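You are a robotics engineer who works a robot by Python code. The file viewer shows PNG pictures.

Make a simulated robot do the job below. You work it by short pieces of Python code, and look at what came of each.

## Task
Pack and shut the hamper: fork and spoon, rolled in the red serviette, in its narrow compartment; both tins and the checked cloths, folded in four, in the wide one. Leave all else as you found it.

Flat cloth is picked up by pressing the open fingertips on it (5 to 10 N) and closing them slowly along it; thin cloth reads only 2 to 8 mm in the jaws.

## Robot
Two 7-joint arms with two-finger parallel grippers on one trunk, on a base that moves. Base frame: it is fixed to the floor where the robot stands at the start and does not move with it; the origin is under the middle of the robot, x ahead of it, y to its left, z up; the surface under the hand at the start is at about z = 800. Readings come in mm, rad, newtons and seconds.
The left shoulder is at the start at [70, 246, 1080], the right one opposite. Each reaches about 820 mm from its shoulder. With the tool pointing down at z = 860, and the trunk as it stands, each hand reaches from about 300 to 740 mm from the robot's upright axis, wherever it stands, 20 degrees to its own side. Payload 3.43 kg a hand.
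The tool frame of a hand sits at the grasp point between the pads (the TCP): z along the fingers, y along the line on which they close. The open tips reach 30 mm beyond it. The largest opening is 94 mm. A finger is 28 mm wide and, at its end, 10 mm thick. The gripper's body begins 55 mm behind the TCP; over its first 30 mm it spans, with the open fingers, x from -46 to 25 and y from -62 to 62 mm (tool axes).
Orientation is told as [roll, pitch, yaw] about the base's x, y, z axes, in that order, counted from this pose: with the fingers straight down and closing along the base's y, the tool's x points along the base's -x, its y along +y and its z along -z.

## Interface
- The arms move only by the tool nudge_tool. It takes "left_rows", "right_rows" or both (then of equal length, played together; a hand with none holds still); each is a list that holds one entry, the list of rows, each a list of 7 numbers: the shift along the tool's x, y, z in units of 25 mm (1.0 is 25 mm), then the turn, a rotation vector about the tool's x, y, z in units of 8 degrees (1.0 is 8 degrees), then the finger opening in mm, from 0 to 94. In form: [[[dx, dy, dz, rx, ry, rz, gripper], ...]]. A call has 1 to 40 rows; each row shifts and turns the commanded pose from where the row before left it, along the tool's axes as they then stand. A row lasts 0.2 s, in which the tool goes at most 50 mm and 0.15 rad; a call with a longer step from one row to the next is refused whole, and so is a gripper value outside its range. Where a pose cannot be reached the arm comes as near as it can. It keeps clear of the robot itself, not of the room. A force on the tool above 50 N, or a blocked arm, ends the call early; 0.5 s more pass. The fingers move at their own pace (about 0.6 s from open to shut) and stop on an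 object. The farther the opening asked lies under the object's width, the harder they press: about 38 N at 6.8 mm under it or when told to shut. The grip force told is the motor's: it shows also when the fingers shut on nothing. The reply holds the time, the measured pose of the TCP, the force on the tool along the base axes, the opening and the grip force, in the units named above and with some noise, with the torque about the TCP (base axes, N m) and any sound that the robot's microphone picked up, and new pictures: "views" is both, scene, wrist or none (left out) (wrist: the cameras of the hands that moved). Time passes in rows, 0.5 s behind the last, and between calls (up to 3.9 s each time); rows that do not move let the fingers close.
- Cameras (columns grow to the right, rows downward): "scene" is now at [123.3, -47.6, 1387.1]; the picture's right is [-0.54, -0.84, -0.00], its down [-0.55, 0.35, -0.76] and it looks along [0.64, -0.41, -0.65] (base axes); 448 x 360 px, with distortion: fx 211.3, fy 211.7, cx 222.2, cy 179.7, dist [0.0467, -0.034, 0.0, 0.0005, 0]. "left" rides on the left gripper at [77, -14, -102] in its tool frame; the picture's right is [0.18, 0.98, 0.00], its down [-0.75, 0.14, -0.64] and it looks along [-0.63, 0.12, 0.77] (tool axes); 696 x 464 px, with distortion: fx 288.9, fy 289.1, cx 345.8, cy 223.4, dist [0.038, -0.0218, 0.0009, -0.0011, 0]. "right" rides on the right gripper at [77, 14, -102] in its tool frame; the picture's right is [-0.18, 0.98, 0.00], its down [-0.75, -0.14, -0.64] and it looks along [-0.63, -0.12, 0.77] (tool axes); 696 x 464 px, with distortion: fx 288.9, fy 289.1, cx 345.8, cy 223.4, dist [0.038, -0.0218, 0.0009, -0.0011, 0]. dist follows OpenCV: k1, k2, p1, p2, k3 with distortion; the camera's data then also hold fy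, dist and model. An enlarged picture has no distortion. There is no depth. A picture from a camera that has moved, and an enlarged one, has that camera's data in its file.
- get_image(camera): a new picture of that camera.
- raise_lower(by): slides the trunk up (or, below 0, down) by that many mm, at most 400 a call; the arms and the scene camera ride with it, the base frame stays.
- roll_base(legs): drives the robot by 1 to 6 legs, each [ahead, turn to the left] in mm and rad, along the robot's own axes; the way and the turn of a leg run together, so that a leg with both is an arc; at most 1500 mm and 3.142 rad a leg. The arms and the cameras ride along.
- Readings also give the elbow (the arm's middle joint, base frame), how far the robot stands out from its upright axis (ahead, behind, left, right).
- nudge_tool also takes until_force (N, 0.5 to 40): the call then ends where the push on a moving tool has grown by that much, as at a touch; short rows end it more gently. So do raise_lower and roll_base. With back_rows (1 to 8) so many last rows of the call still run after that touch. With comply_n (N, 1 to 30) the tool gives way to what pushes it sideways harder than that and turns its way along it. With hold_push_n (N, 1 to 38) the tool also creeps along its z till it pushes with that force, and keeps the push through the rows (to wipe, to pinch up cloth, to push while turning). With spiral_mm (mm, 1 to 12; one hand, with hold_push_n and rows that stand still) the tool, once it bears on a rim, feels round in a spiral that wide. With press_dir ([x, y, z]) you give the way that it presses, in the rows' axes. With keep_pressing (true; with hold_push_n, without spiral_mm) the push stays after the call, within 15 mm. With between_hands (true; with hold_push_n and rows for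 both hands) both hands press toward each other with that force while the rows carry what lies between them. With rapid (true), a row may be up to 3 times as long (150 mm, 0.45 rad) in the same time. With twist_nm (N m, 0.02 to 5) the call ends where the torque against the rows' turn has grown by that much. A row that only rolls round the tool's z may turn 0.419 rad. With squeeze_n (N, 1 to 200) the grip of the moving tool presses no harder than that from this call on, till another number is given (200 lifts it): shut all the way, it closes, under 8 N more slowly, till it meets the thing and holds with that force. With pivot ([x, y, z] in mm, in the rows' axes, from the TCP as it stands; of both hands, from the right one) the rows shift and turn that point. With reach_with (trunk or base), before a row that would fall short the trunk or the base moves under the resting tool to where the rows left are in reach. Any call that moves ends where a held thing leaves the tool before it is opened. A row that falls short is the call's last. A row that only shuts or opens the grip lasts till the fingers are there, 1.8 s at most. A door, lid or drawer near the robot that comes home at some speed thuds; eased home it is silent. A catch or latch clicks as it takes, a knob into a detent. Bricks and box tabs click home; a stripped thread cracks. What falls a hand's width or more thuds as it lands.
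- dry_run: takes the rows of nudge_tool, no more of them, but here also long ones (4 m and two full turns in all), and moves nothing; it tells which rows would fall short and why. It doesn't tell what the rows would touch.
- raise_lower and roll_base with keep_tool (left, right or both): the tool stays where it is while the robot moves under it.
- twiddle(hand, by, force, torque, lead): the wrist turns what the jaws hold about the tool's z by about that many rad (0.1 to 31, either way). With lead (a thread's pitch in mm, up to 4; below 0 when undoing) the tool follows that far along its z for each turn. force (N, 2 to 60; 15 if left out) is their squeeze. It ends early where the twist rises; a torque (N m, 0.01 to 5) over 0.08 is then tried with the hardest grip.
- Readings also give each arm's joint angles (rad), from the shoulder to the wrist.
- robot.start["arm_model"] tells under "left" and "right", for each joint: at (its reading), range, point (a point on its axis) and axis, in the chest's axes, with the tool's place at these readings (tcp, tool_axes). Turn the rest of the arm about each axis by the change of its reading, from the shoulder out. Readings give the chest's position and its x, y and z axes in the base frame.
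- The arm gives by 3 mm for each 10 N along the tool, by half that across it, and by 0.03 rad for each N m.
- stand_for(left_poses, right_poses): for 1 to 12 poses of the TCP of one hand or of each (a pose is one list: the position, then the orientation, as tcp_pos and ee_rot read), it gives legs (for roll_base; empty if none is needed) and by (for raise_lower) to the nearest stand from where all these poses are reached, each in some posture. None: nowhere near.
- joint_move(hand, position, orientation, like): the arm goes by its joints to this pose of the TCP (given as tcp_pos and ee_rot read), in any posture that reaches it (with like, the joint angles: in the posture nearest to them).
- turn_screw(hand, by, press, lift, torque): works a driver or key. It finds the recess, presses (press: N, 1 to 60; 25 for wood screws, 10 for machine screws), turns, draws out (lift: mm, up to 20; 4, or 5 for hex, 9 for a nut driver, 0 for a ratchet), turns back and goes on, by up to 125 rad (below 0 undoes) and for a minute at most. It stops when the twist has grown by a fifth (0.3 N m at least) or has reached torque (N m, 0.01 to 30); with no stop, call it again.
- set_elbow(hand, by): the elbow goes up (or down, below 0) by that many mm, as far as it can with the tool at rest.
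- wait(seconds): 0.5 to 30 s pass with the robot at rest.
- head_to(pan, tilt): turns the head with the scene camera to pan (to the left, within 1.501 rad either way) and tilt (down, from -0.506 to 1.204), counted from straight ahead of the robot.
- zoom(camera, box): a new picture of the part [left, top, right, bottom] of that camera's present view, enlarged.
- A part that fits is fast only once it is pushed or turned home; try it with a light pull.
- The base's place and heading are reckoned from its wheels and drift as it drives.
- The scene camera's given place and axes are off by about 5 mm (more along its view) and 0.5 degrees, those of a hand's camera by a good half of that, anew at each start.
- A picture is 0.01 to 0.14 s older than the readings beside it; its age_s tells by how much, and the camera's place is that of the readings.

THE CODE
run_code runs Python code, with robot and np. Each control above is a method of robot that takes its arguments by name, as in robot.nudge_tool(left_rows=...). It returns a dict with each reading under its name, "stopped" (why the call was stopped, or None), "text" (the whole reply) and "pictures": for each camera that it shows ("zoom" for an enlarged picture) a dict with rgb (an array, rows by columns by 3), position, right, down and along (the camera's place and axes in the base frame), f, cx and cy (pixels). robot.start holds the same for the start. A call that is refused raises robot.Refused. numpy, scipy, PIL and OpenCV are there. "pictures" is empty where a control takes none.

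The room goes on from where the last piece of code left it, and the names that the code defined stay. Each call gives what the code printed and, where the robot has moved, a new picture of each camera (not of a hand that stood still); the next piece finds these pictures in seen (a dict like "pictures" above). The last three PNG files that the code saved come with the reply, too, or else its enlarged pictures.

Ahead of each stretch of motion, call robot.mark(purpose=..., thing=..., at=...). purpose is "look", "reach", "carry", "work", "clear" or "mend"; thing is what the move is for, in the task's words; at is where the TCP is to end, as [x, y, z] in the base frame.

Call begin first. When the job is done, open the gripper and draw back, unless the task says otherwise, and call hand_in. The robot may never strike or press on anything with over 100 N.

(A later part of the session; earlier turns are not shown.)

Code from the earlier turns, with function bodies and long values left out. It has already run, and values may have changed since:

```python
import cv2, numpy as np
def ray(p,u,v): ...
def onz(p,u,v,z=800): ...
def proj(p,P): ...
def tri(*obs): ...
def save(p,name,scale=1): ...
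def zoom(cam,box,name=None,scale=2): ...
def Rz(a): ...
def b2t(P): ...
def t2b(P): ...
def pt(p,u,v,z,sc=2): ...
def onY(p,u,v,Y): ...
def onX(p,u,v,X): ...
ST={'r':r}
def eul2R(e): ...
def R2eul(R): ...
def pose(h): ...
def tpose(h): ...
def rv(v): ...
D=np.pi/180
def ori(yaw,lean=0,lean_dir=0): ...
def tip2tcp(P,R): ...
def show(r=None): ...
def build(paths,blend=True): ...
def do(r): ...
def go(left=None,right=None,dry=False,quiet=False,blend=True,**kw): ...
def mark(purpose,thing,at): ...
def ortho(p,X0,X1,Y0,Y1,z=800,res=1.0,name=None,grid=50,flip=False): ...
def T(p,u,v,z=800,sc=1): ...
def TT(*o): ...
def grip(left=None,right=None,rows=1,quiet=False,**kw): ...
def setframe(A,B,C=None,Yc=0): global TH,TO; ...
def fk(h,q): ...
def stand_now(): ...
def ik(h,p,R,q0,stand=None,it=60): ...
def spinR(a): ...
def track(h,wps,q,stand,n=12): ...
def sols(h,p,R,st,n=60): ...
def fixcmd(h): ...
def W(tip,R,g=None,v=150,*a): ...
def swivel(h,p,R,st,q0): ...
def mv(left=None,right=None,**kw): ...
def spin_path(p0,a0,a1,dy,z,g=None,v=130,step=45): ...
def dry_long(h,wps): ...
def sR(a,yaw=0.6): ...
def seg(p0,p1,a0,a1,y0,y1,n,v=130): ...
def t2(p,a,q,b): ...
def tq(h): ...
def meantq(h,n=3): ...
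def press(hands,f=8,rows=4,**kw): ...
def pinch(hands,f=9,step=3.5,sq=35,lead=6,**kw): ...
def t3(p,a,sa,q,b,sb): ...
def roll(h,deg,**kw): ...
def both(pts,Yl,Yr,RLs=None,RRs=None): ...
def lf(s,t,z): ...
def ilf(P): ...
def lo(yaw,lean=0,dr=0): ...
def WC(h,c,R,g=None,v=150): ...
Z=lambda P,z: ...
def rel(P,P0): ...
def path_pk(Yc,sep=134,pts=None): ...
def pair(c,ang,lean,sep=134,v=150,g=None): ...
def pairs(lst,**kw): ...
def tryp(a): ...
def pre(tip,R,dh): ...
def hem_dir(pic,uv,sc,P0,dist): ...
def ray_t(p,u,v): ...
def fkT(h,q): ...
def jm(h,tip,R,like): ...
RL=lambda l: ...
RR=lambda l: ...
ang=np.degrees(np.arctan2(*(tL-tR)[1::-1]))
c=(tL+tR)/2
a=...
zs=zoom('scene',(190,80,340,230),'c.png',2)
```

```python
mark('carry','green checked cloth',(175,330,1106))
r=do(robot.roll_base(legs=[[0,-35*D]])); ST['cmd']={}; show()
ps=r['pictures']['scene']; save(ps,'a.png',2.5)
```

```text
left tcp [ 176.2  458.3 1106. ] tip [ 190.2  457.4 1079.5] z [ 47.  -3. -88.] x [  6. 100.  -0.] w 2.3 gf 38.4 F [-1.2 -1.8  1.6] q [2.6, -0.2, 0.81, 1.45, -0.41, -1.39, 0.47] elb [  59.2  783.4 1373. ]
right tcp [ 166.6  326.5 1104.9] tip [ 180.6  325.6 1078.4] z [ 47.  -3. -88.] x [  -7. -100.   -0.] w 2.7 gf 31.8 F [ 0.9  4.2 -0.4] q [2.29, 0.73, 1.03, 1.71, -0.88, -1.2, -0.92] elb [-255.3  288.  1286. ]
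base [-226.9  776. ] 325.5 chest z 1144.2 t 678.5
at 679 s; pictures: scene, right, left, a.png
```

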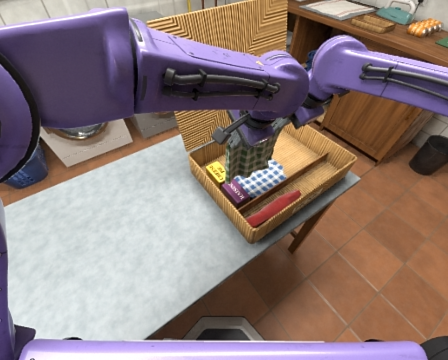

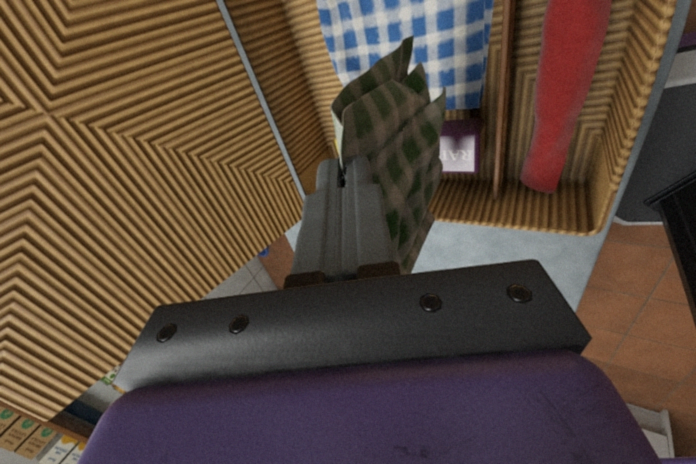

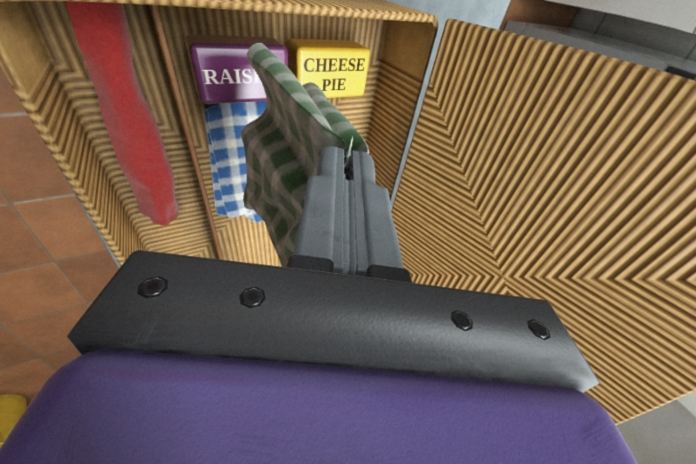

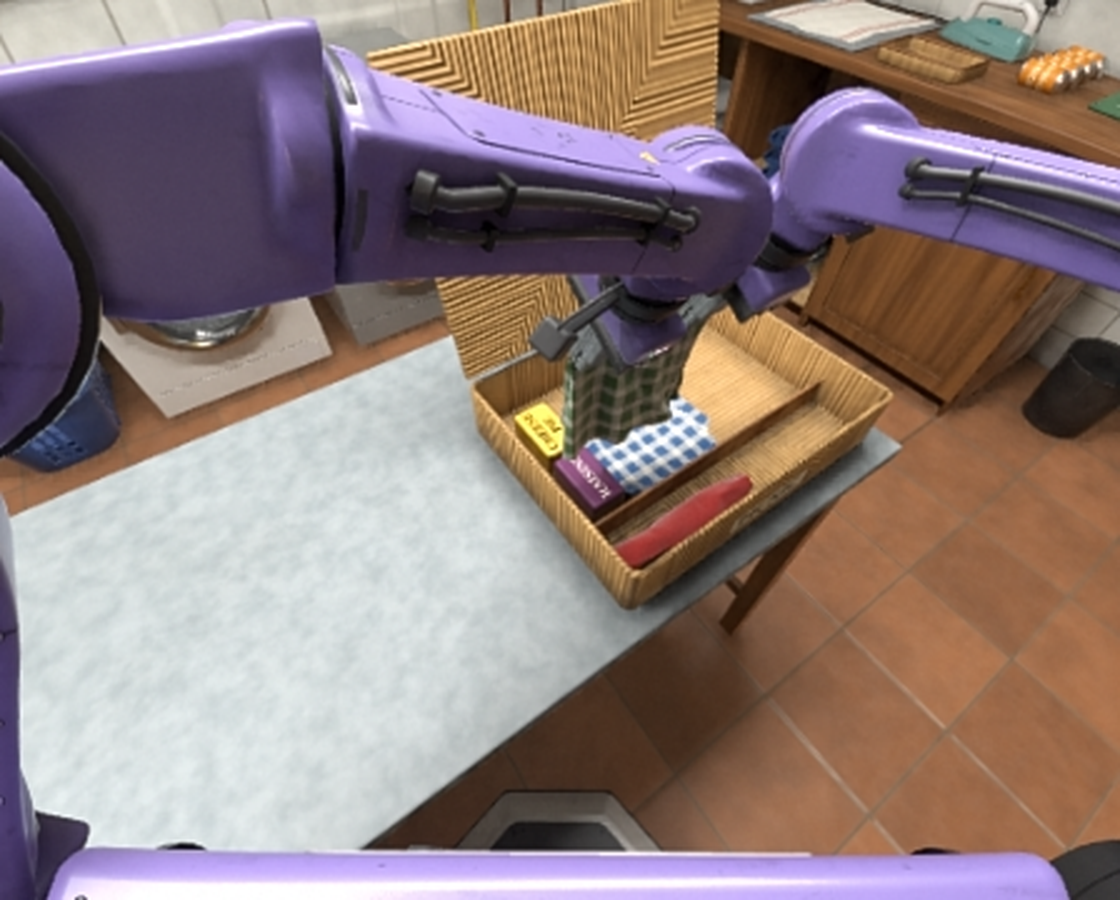

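```python
Yc=304
P1=[((135,335,1055),88,20),((108,Yc,1030),90,15),((98,Yc,1004),90,15)]
P2=[((140,Yc,992),90,17),((182,Yc,972),90,19),((220,Yc,940),90,21),((258,Yc,902),90,23),((294,Yc,866),90,24),((312,Yc,845),90,25)]
print(tryp(pairs(P1+P2,sep=131.5,v=100)))
```

```text
dry 23 rows: ["left hand would fall short: row 23 (row 23: the arm would meet the robot's body; short by 10.0 mm and 0.0 rad; the last pose is in reach with the trunk moved by -100.0 mm; with reach_with the robot looks for a place from which the rows are in reach)"]
at 680 s; pictures: scene
```

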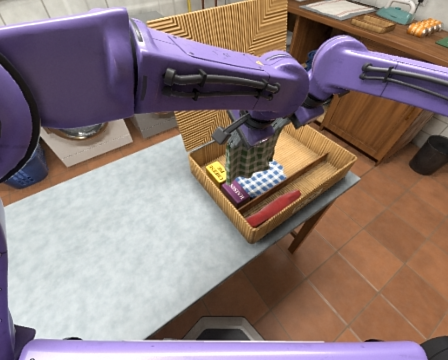

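```python
a=pairs([((150,340,1080),88,21),((112,Yc,1080),90,15)],sep=131.5,v=110)
mark('carry','green checked cloth',a['right'][-1][0]-np.array([0,0,62]))
mv(**a,quiet=True)
do(robot.raise_lower(by=-62)); ST['cmd']={}; show()
zr=zoom('right',(230,0,620,280),'a.png',1.5)
zl=zoom('left',(100,0,490,280),'b.png',1.5)
print(tryp(pairs([((98,Yc,1004),90,15)]+P2,sep=131.5,v=100)))
```

```text
left tcp [ 103.   369.6 1047.3] tip [ 110.8  369.7 1018.3] z [ 26.   0. -97.] x [  0. 100.   0.] w 2.3 gf 37.5 F [-1.2 -0.6  1.3] q [2.04, -0.36, 1.4, 0.82, -0.58, -2.08, 0.87] elb [  92.   700.5 1195. ]
right tcp [ 103.4  238.4 1047.3] tip [ 111.3  238.4 1018.3] z [ 26.   0. -97.] x [   0. -100.    0.] w 2.7 gf 31.3 F [ 0.3  2.6 -0.9] q [2.29, 0.83, 1.0, 1.53, -0.63, -1.58, -1.14] elb [-279.2  277.7 1212. ]
base [-226.9  776. ] 325.5 chest z 1082.3 t 683.9
dry 16 rows: ['every row is in reach']
at 684 s; pictures: scene, right, left, a.png, b.png
```

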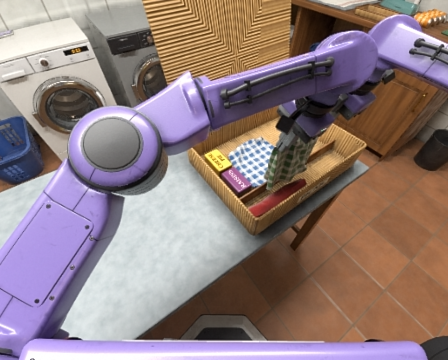

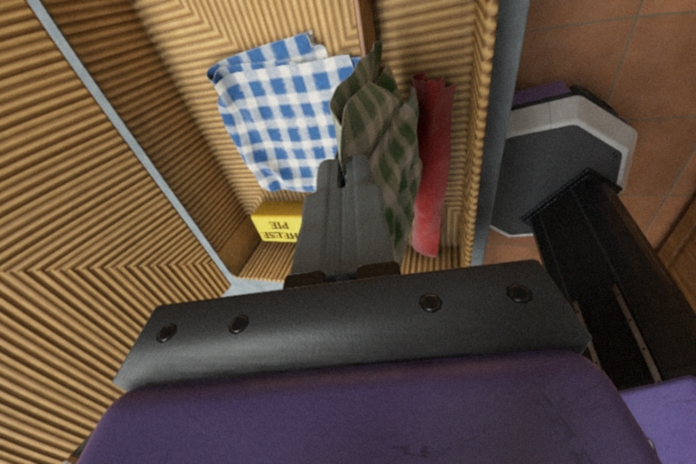

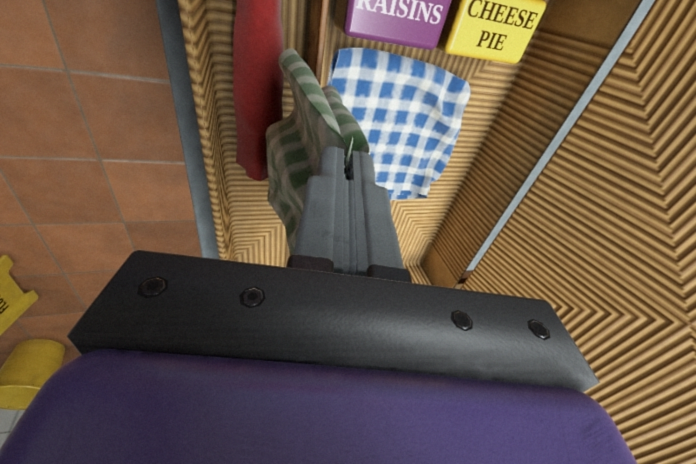

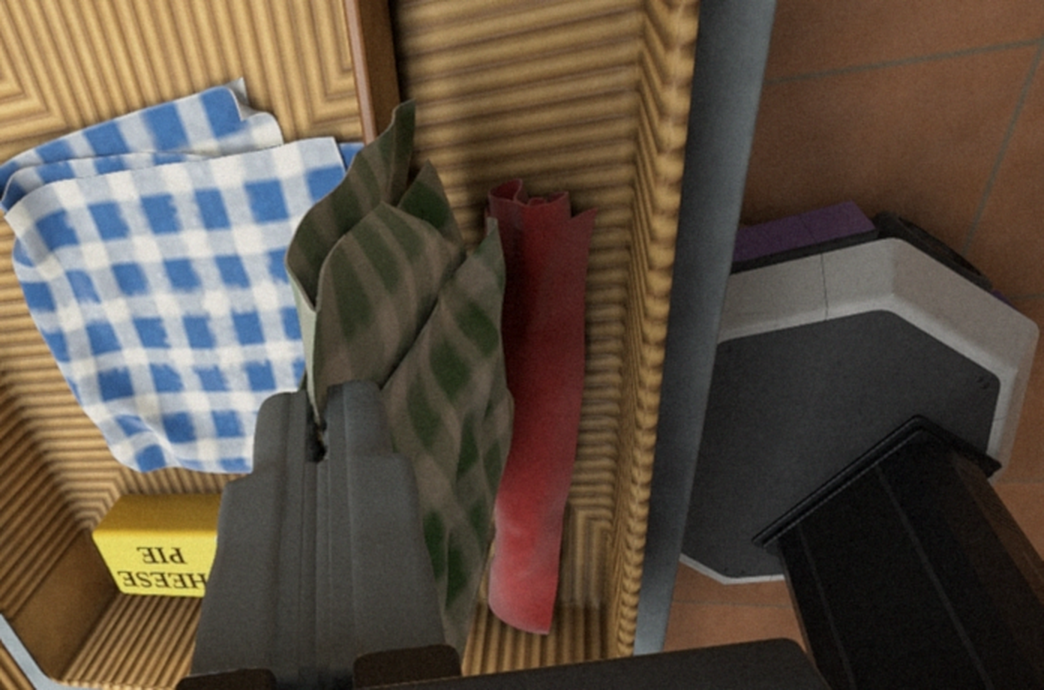

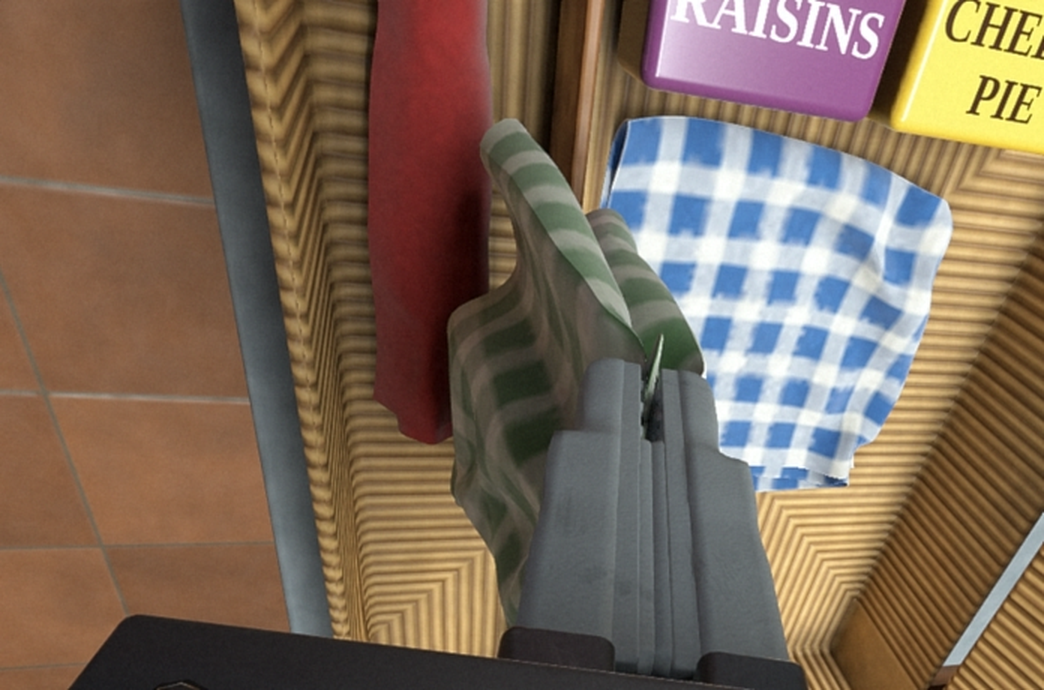

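```python
a=pairs([((95,Yc,1015),90,15),((96,Yc,1001),90,15)]+P2[:3],sep=131.5,v=80)
mark('carry','green checked cloth',pairs(P2[-1:],sep=131.5)['right'][0][0])
mv(**a)
zs=zoom('scene',(180,110,330,235),'c.png',2)
```

```text
left tcp [210.  369.4 967.8] tip [220.7 369.4 939.8] z [ 36.  -0. -93.] x [ -0. 100.  -0.] w 2.3 gf 38.0 F [-1.  -0.7  1.8] q [1.87, -0.27, 1.26, 0.79, -0.87, -1.84, 0.64] elb [ 127.5  705.2 1153. ]
right tcp [209.5 238.1 967.6] tip [220.1 238.1 939.6] z [ 36.  -0. -93.] x [  -0. -100.    0.] w 2.7 gf 31.6 F [ 0.8  3.  -0.3] q [2.02, 0.57, 1.02, 1.24, -0.74, -1.26, -1.3] elb [-187.7  290.2 1180. ]
base [-226.9  776. ] 325.5 chest z 1082.6 t 687.0
>> left joints allow a turn about the tool's z of: [3.665, -2.443]
>> right joints allow a turn about the tool's z of: [5.061, -1.92]
at 687 s; pictures: scene, right, left, c.png
```

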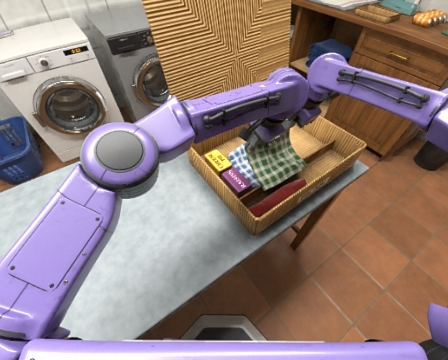

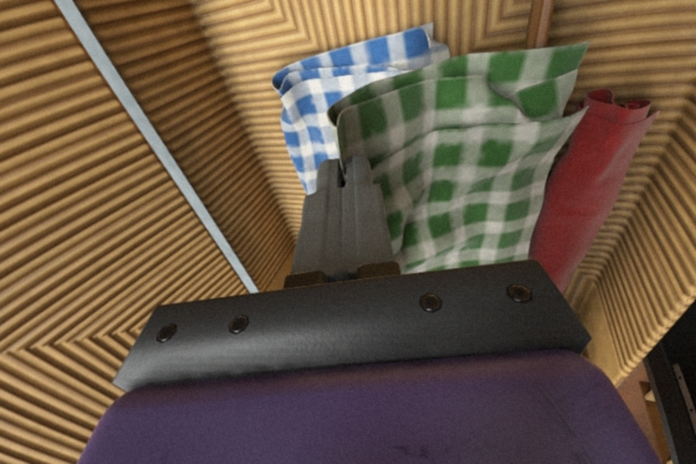

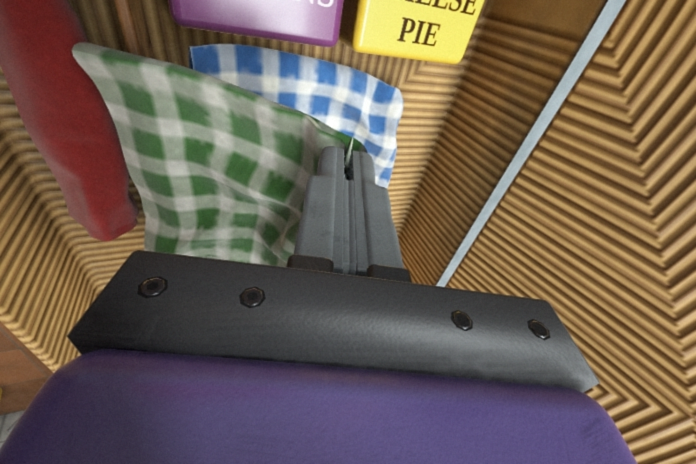

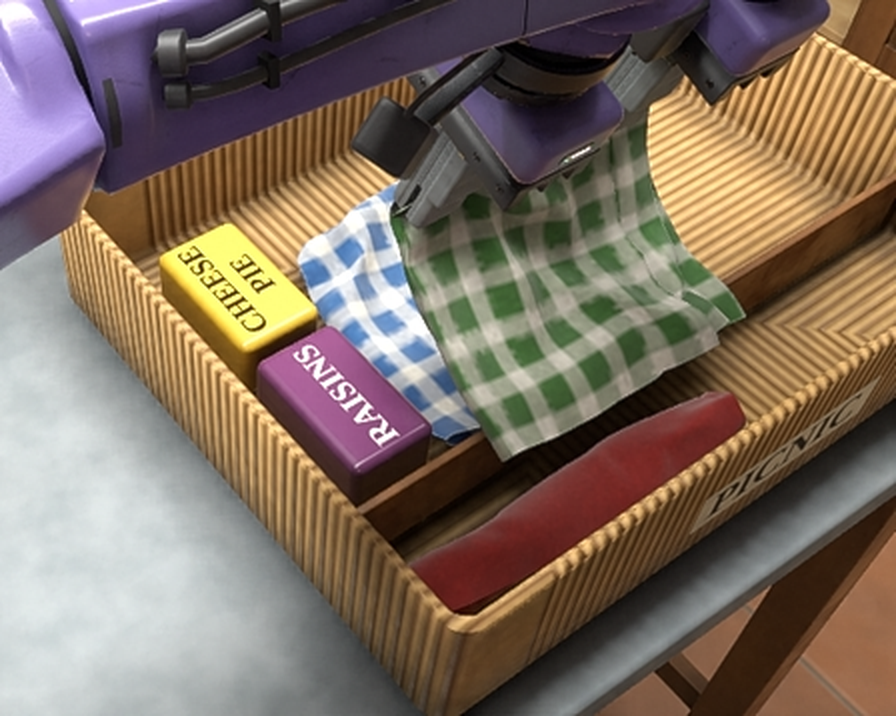

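```python
a=pairs([((258,Yc,902),90,23),((296,Yc,866),90,24),((316,Yc,843),90,25)],sep=131.5,v=80)
mark('carry','green checked cloth',a['right'][-1][0])
mv(**a)
zs=zoom('scene',(180,110,330,235),'c.png',2)
```

```text
left tcp [304.2 369.8 870. ] tip [316.9 369.8 842.8] z [ 42.  -0. -91.] x [ -0. 100.  -0.] w 2.3 gf 37.7 F [-1.4 -0.3  1.3] q [1.58, -0.39, 1.14, 0.33, -1.11, -1.6, 0.28] elb [ 106.9  683.2 1072. ]
right tcp [303.3 238.7 869.5] tip [315.9 238.7 842.3] z [ 42.   0. -91.] x [  -0. -100.   -0.] w 2.7 gf 31.6 F [-0.4  3.2 -0.2] q [1.66, 0.22, 1.12, 0.65, -0.74, -1.13, -1.54] elb [ -91.5  341.7 1093. ]
base [-226.9  776. ] 325.5 chest z 1081.8 t 689.9
>> left joints allow a turn about the tool's z of: [3.316, -2.618]
>> right joints allow a turn about the tool's z of: [4.887, -1.571]
at 690 s; pictures: scene, right, left, c.png
```

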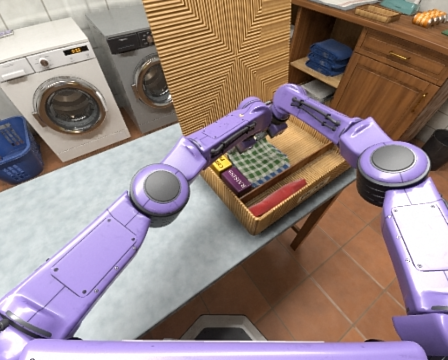

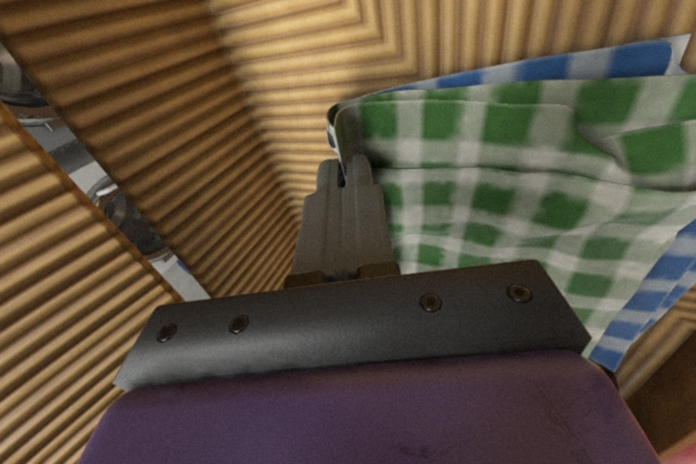

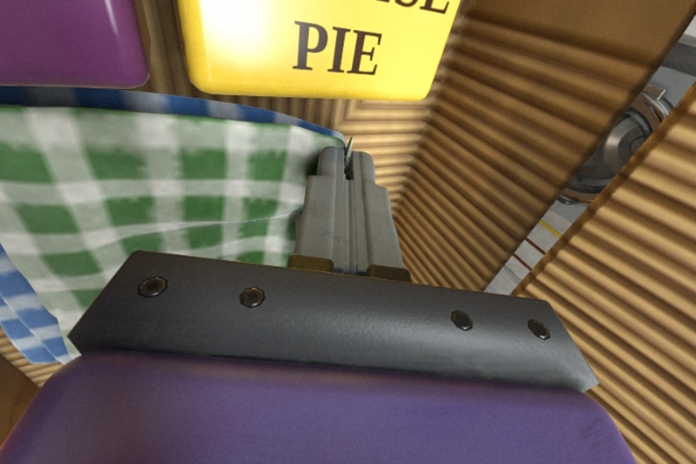

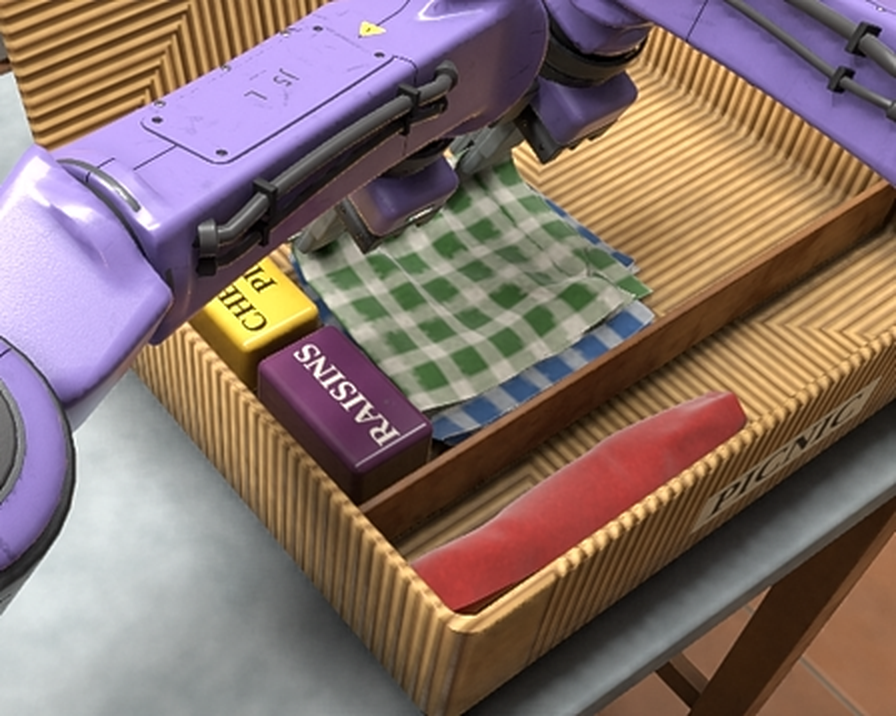

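```python
a=pairs([((340,Yc,850),90,33),((348,Yc,880),90,38),((315,Yc,950),90,35)],sep=134,v=90,g=26)
print(tryp(a))
mark('clear','green checked cloth',a['right'][-1][0])
grip(left=26,right=26,quiet=True)
mv(**a)
zs=zoom('scene',(180,110,330,235),'c.png',2)
```

```text
dry 9 rows: ['every row is in reach']

left tcp [298.3 370.6 974.5] tip [315.5 370.6 949.9] z [ 57.  -0. -82.] x [ -0. 100.  -0.] w 26.2 gf 0.0 F [-1.3  0.4  1.2] q [1.83, -0.3, 1.15, 0.63, -1.1, -1.74, 0.48] elb [ 125.1  700.8 1139. ]
right tcp [298.7 236.6 973.2] tip [315.8 236.8 948.6] z [ 57.   1. -82.] x [   0. -100.   -0.] w 26.6 gf 0.1 F [ 1.   2.8 -0.1] q [1.87, 0.39, 1.1, 0.94, -0.75, -1.02, -1.5] elb [-136.3  312.5 1151. ]
base [-226.9  776. ] 325.5 chest z 1081.4 t 697.4
>> left joints allow a turn about the tool's z of: [3.491, -2.618]
>> right joints allow a turn about the tool's z of: [5.061, -1.571]
at 697 s; pictures: scene, right, left, c.png
```

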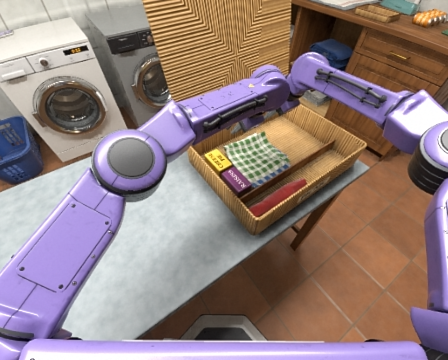

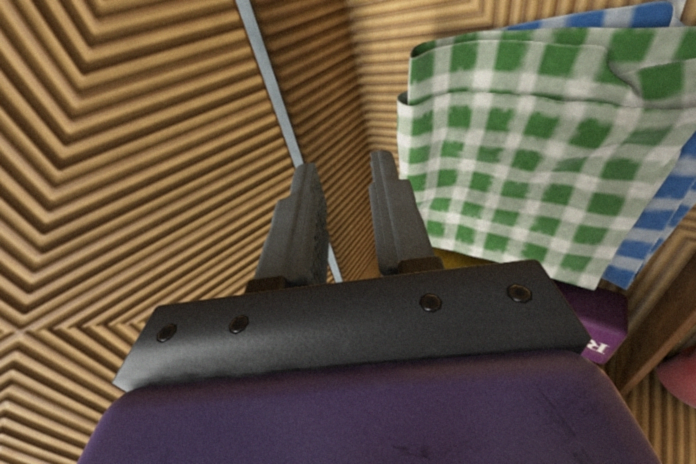

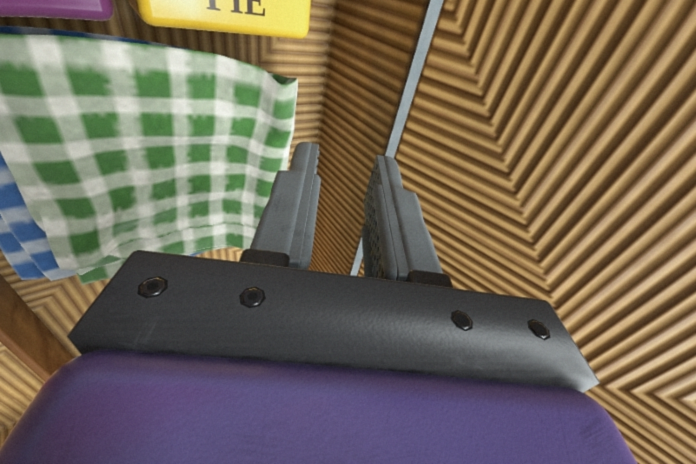

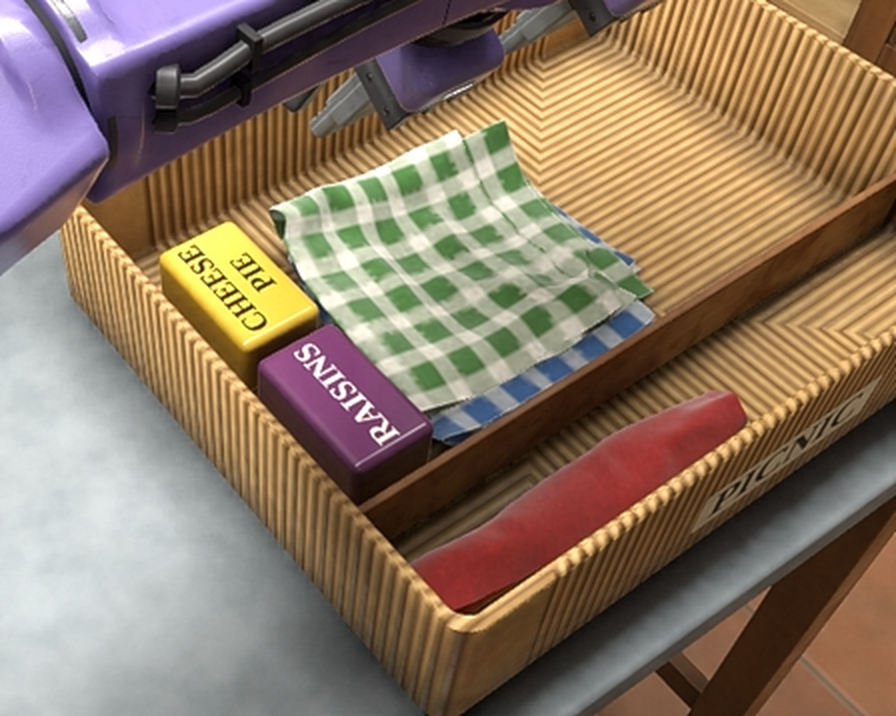

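```python
print(t3(zs,(272,208),2,seen['left'],(297,80),1), t3(zs,(505,122),2,seen['right'],(410,48),1))
x,y,_=ST['r']['robot x, y, heading']; B=b2t([x,y,0])[:2]; print(B)
pl_,Rl_=pre((240,1090,985),ori(10),35); pr_,Rr_=pre((230,740,1000),ori(60),35); print(pl_,pr_)
a=dict(left=[W((290,470,1000),ori(-80,22,0),34,220),W(pl_,Rl_,40,220)],right=[W((250,290,1005),ori(75,22,0),30,220),W(pr_,Rr_,34,220)])
print(tryp(a))
```

```text
(array([324.4, 392.3, 870.8]), [2.4, 2.4]) (array([323.9, 200.7, 848.5]), [1.7, 1.7])
[-226.9  776. ]
[335.6 765.4 985. ] [ 126.7  484.5 1000. ]
dry 12 rows: ['every row is in reach']
at 697 s; pictures: scene
```

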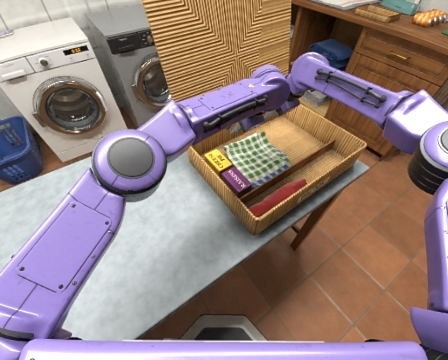

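```python
zr=zoom('right',(370,0,696,300),'a.png',1.5)
zl=zoom('left',(0,10,340,300),'b.png',1.5)
zs=zoom('scene',(215,120,300,195),'c.png',2)
```

```text
at 697 s; pictures: a.png, b.png, c.png
```

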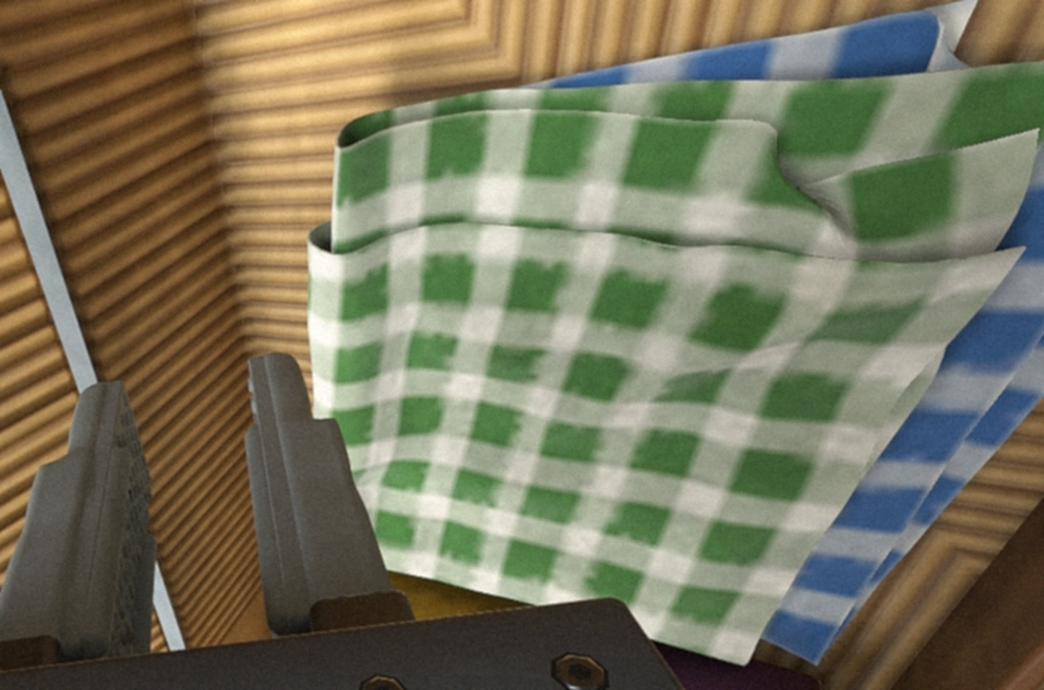

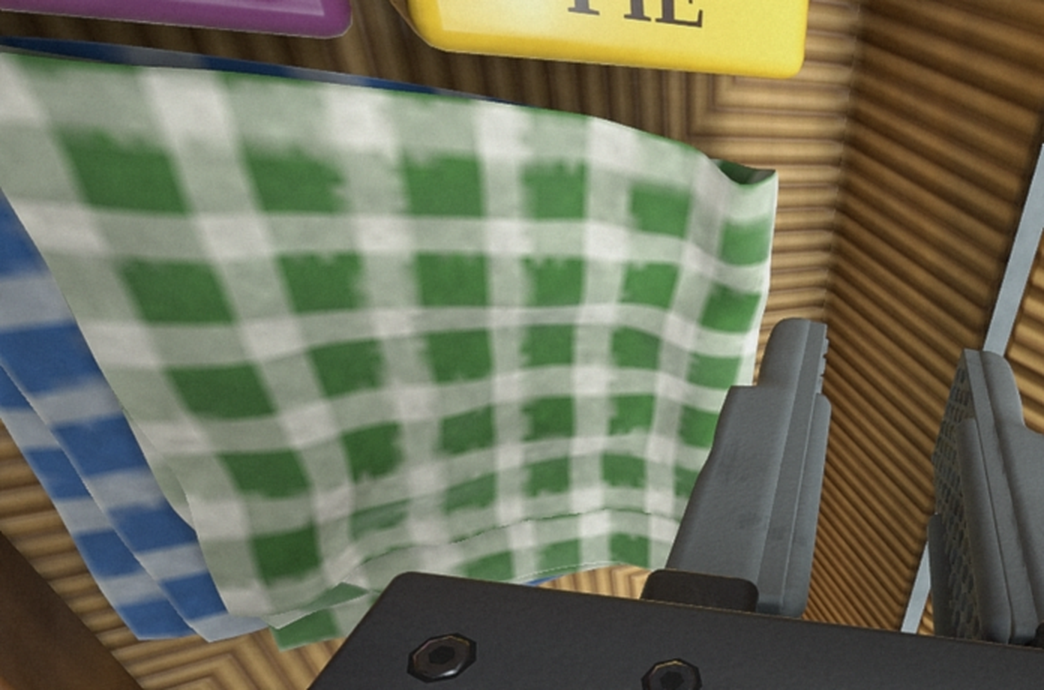

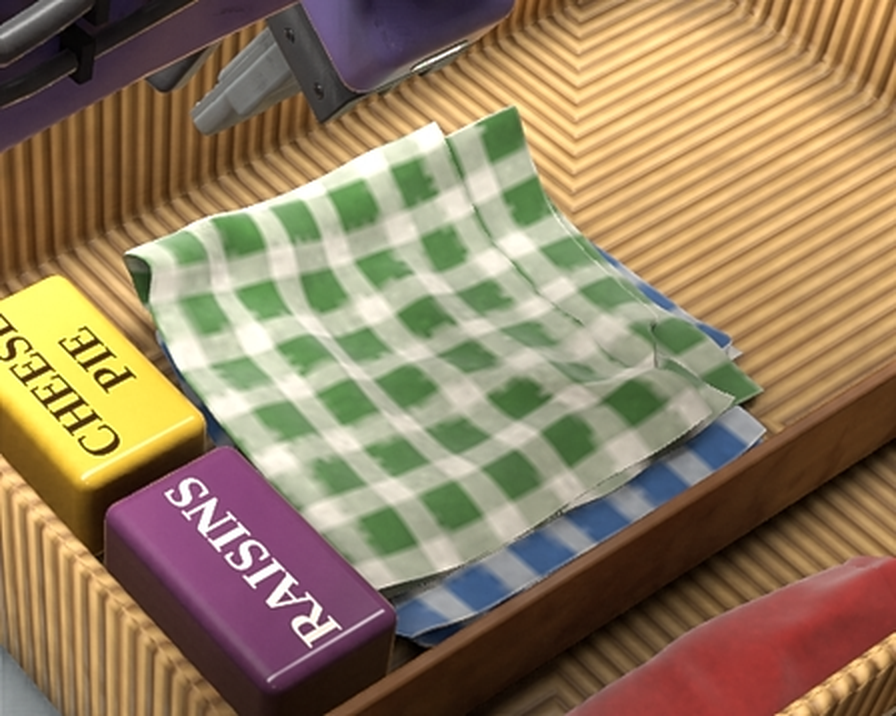

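```python
print('farL',t3(zs,(125,255),2,zl,(777,170),1.5))
print('farR',t3(zs,(515,107),2,zr,(337,148),1.5))
print('farR top',t3(zs,(437,122),2,zr,(310,240),1.5))
print('nearR',t3(zs,(733,395),2,zr,(1025,247),1.5))
print('nearL',t3(zs,(378,590),2,zr,(748,665),1.5))
print('blue nearR',t3(zs,(767,433),2,zl,(207,641),1.5))
```

```text
farL (array([326. , 392.7, 868.2]), [2.3, 2.3])
farR (array([321.2, 205.1, 853.5]), [2.0, 2.0])
farR top (array([334.5, 233.2, 849.7]), [1.5, 1.5])
nearR (array([170.6, 234.1, 835.1]), [4.1, 4.1])
nearL (array([175.7, 391.8, 829.6]), [1.6, 1.6])
blue nearR (array([154.4, 223.6, 818.3]), [2.2, 2.2])
at 697 s; pictures: none, as the robot has not moved
```

```python
mark('reach','orange checked cloth',(240,1090,1015))
mv(**a,quiet=True)
r=do(robot.roll_base(legs=[[0,35*D]])); ST['cmd']={}; show()
zs=zoom('scene',(30,130,170,230),'c.png',2)
```

```text
left tcp [ 243.3 1088.4 1014. ] tip [ 243.2 1088.4  984. ] z [  -0.   -0. -100.] x [-99. -17.   0.] w 40.3 gf 0.0 F [-0.4  0.7  0.7] q [2.43, 1.08, 0.9, 1.86, -0.56, -1.93, 1.44] elb [ -39.4 1269.2 1190. ]
right tcp [ 232.6  738.7 1029.7] tip [232.5 738.6 999.7] z [  -0.   -0. -100.] x [-50. -86.   0.] w 32.7 gf 0.0 F [-0.4  0.7 -0.9] q [2.55, 0.21, 0.83, 1.69, -0.18, -1.45, 0.29] elb [  21.9  494.3 1311. ]
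base [-225.5  781.2] 360.3 chest z 1082.6 t 702.7
at 703 s; pictures: scene, right, left, c.png
```

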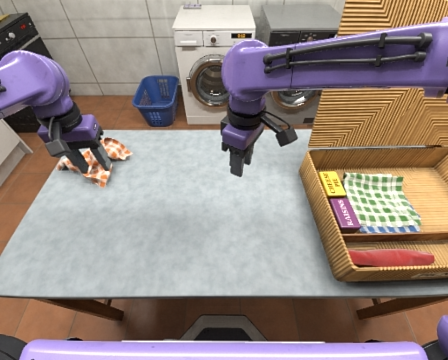

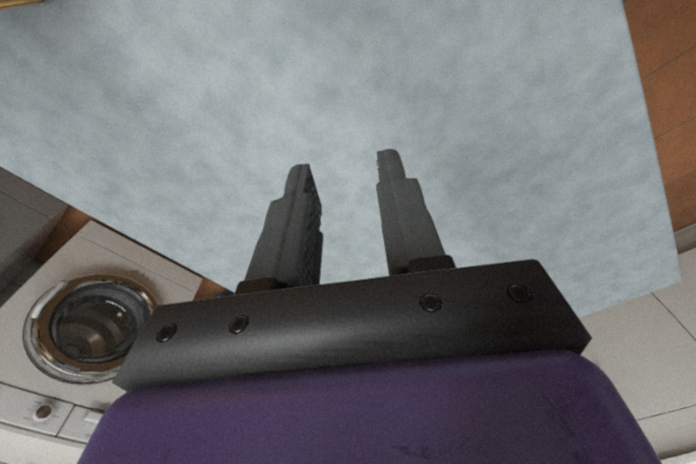

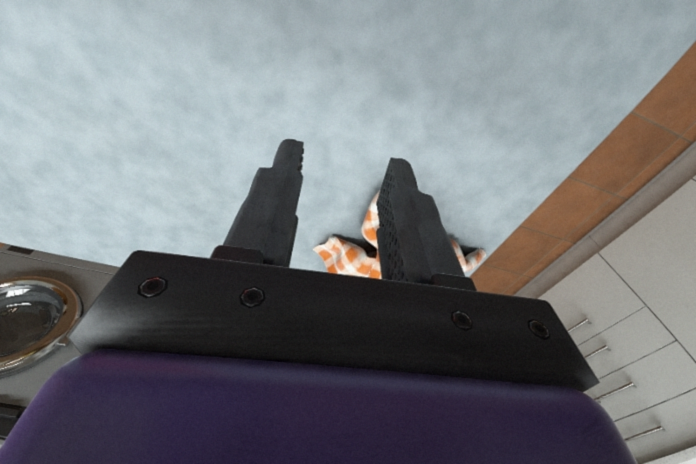

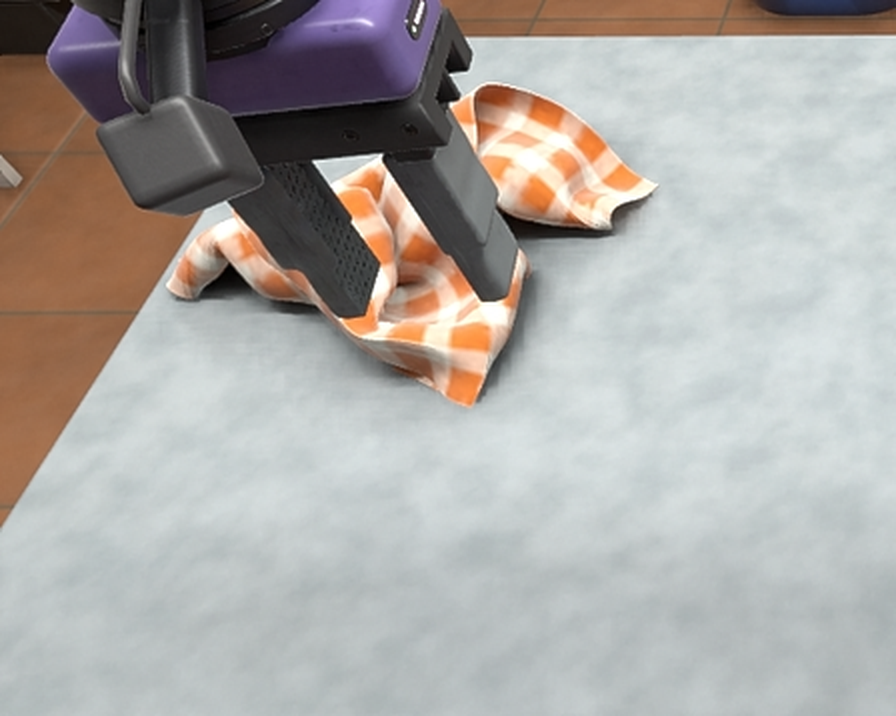

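```python
mark('reach','orange checked cloth',(400,1225,1015))
mv(left=[W((400,1225,985),ori(20),70,200)])
zs=zoom('scene',(40,125,145,200),'c.png',2)
zl=zoom('left',(150,40,550,300),'b.png',2)
ortho(zl,270,540,1070,1400,810,0.33,'a.png',grid=50)
```

```text
left tcp [ 399.3 1225.1 1014.4] tip [ 399.4 1225.1  984.4] z [   0.   -0. -100.] x [-94. -34.  -0.] w 70.3 gf 0.1 F [-0.6 -0.3  0.5] q [2.03, 0.68, 0.94, 0.75, -0.44, -1.98, 0.97] elb [  66.8 1188.1 1175. ]
right tcp [ 232.3  739.1 1029.9] tip [232.2 739.  999.9] z [  -0.   -0. -100.] x [-50. -86.   0.] w 32.7 gf 0.0 F [-0.4  1.3 -1.3] q [2.55, 0.21, 0.83, 1.69, -0.18, -1.45, 0.29] elb [  21.9  494.3 1311. ]
base [-225.5  781.2] 360.3 chest z 1083.1 t 704.8
>> left joints allow a turn about the tool's z of: [4.189, -2.269]
at 705 s; pictures: scene, left, c.png, b.png, a.png
```

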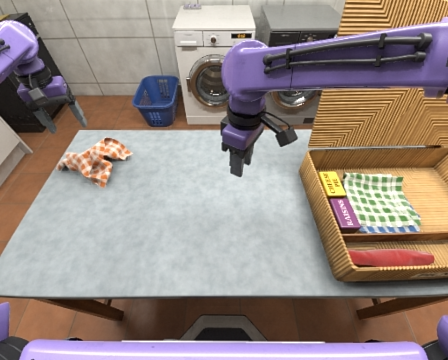

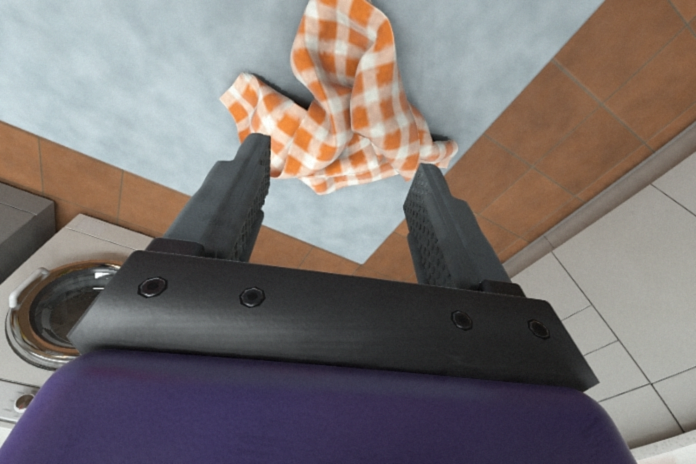

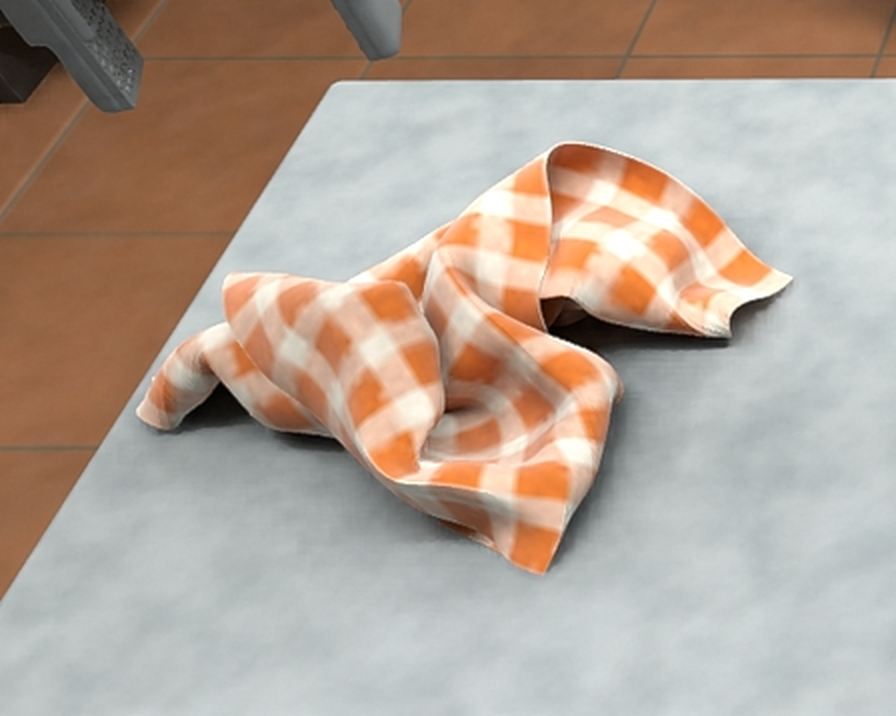

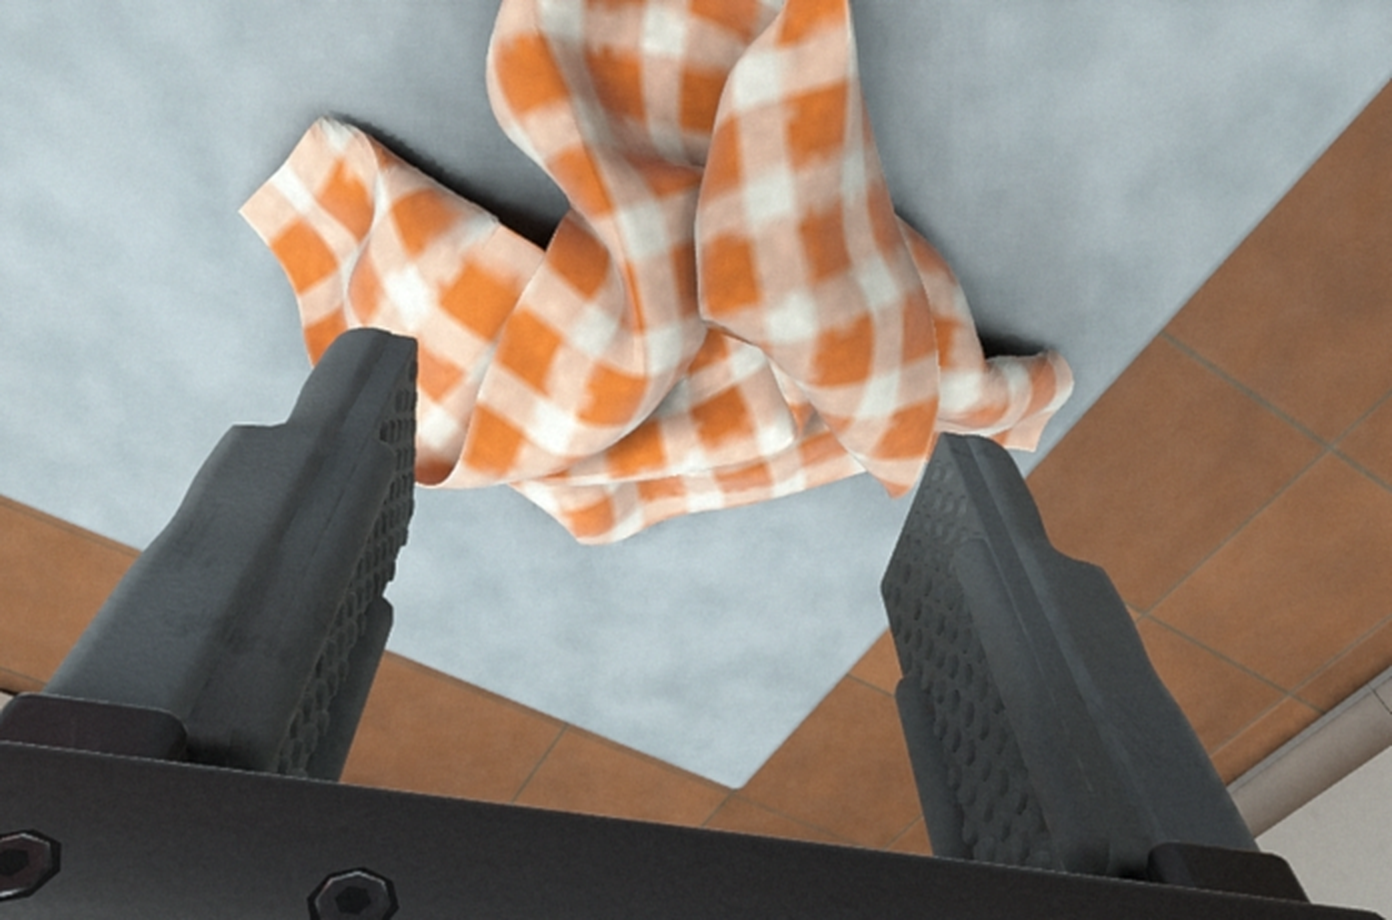

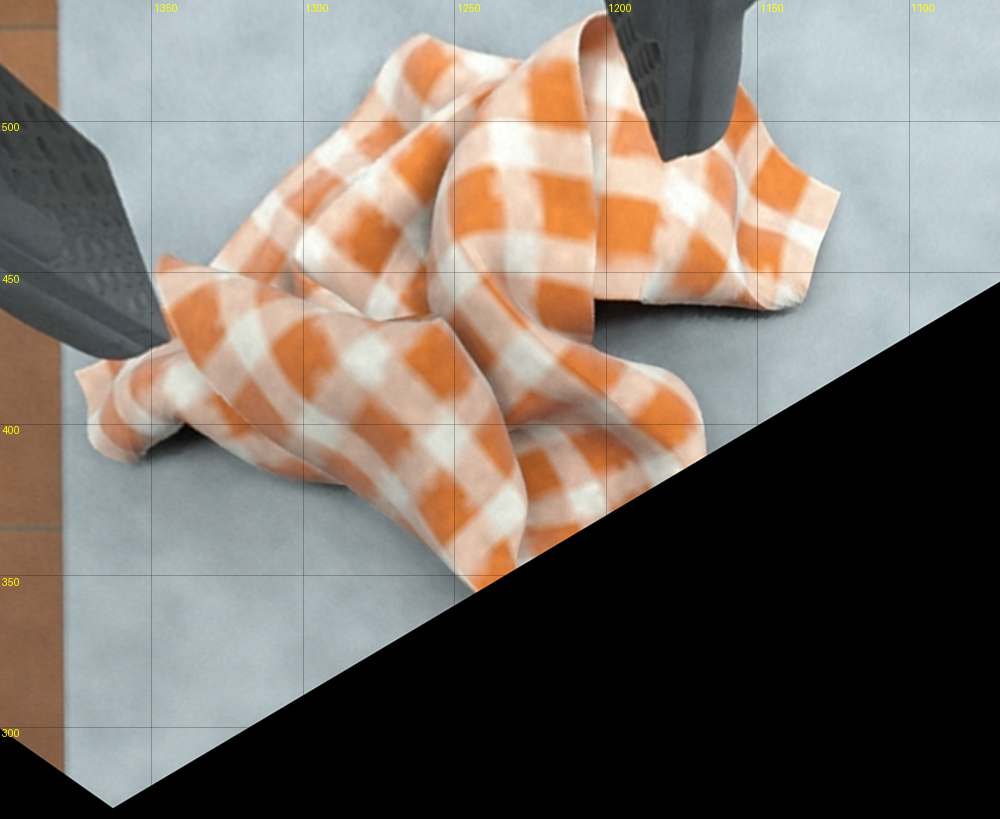

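```python
print('C',t3(zs,(228,275),2,zl,(897,497),2))
print('A',t3(zs,(793,277),2,zl,(240,211),2))
print('D',t3(zs,(137,412),2,zl,(1035,450),2))
print('C2 bump',t3(zs,(405,283),2,zl,(705,320),2))
print('hemC1',t3(zs,(232,322),2,zl,(938,365),2))
print('loop',t3(zs,(560,145),2,zl,(445,485),2))
print('B',T(zs,545,573,z=803,sc=2))
z2=zoom('left',(340,90,490,190),'a.png',1.6)
z3=zoom('scene',(55,145,100,181),'b.png',2.2)
z4=zoom('scene',(78,160,123,196),'c.png',2.2)
```

```text
C (array([ 443.5, 1329.4,  841.4]), [1.6, 1.6])
A (array([ 482.7, 1120.3,  800.4]), [2.0, 2.0])
D (array([ 426.4, 1396.4,  776.4]), [0.2, 0.2])
C2 bump (array([ 422.5, 1243.1,  855.7]), [3.7, 3.7])
hemC1 (array([ 399.9, 1301.8,  857.9]), [4.2, 4.2])
loop (array([ 501.6, 1204.6,  859.2]), [2.1, 2.1])
B [ 321.  1171.8  803. ]
at 705 s; pictures: a.png, b.png, c.png
```

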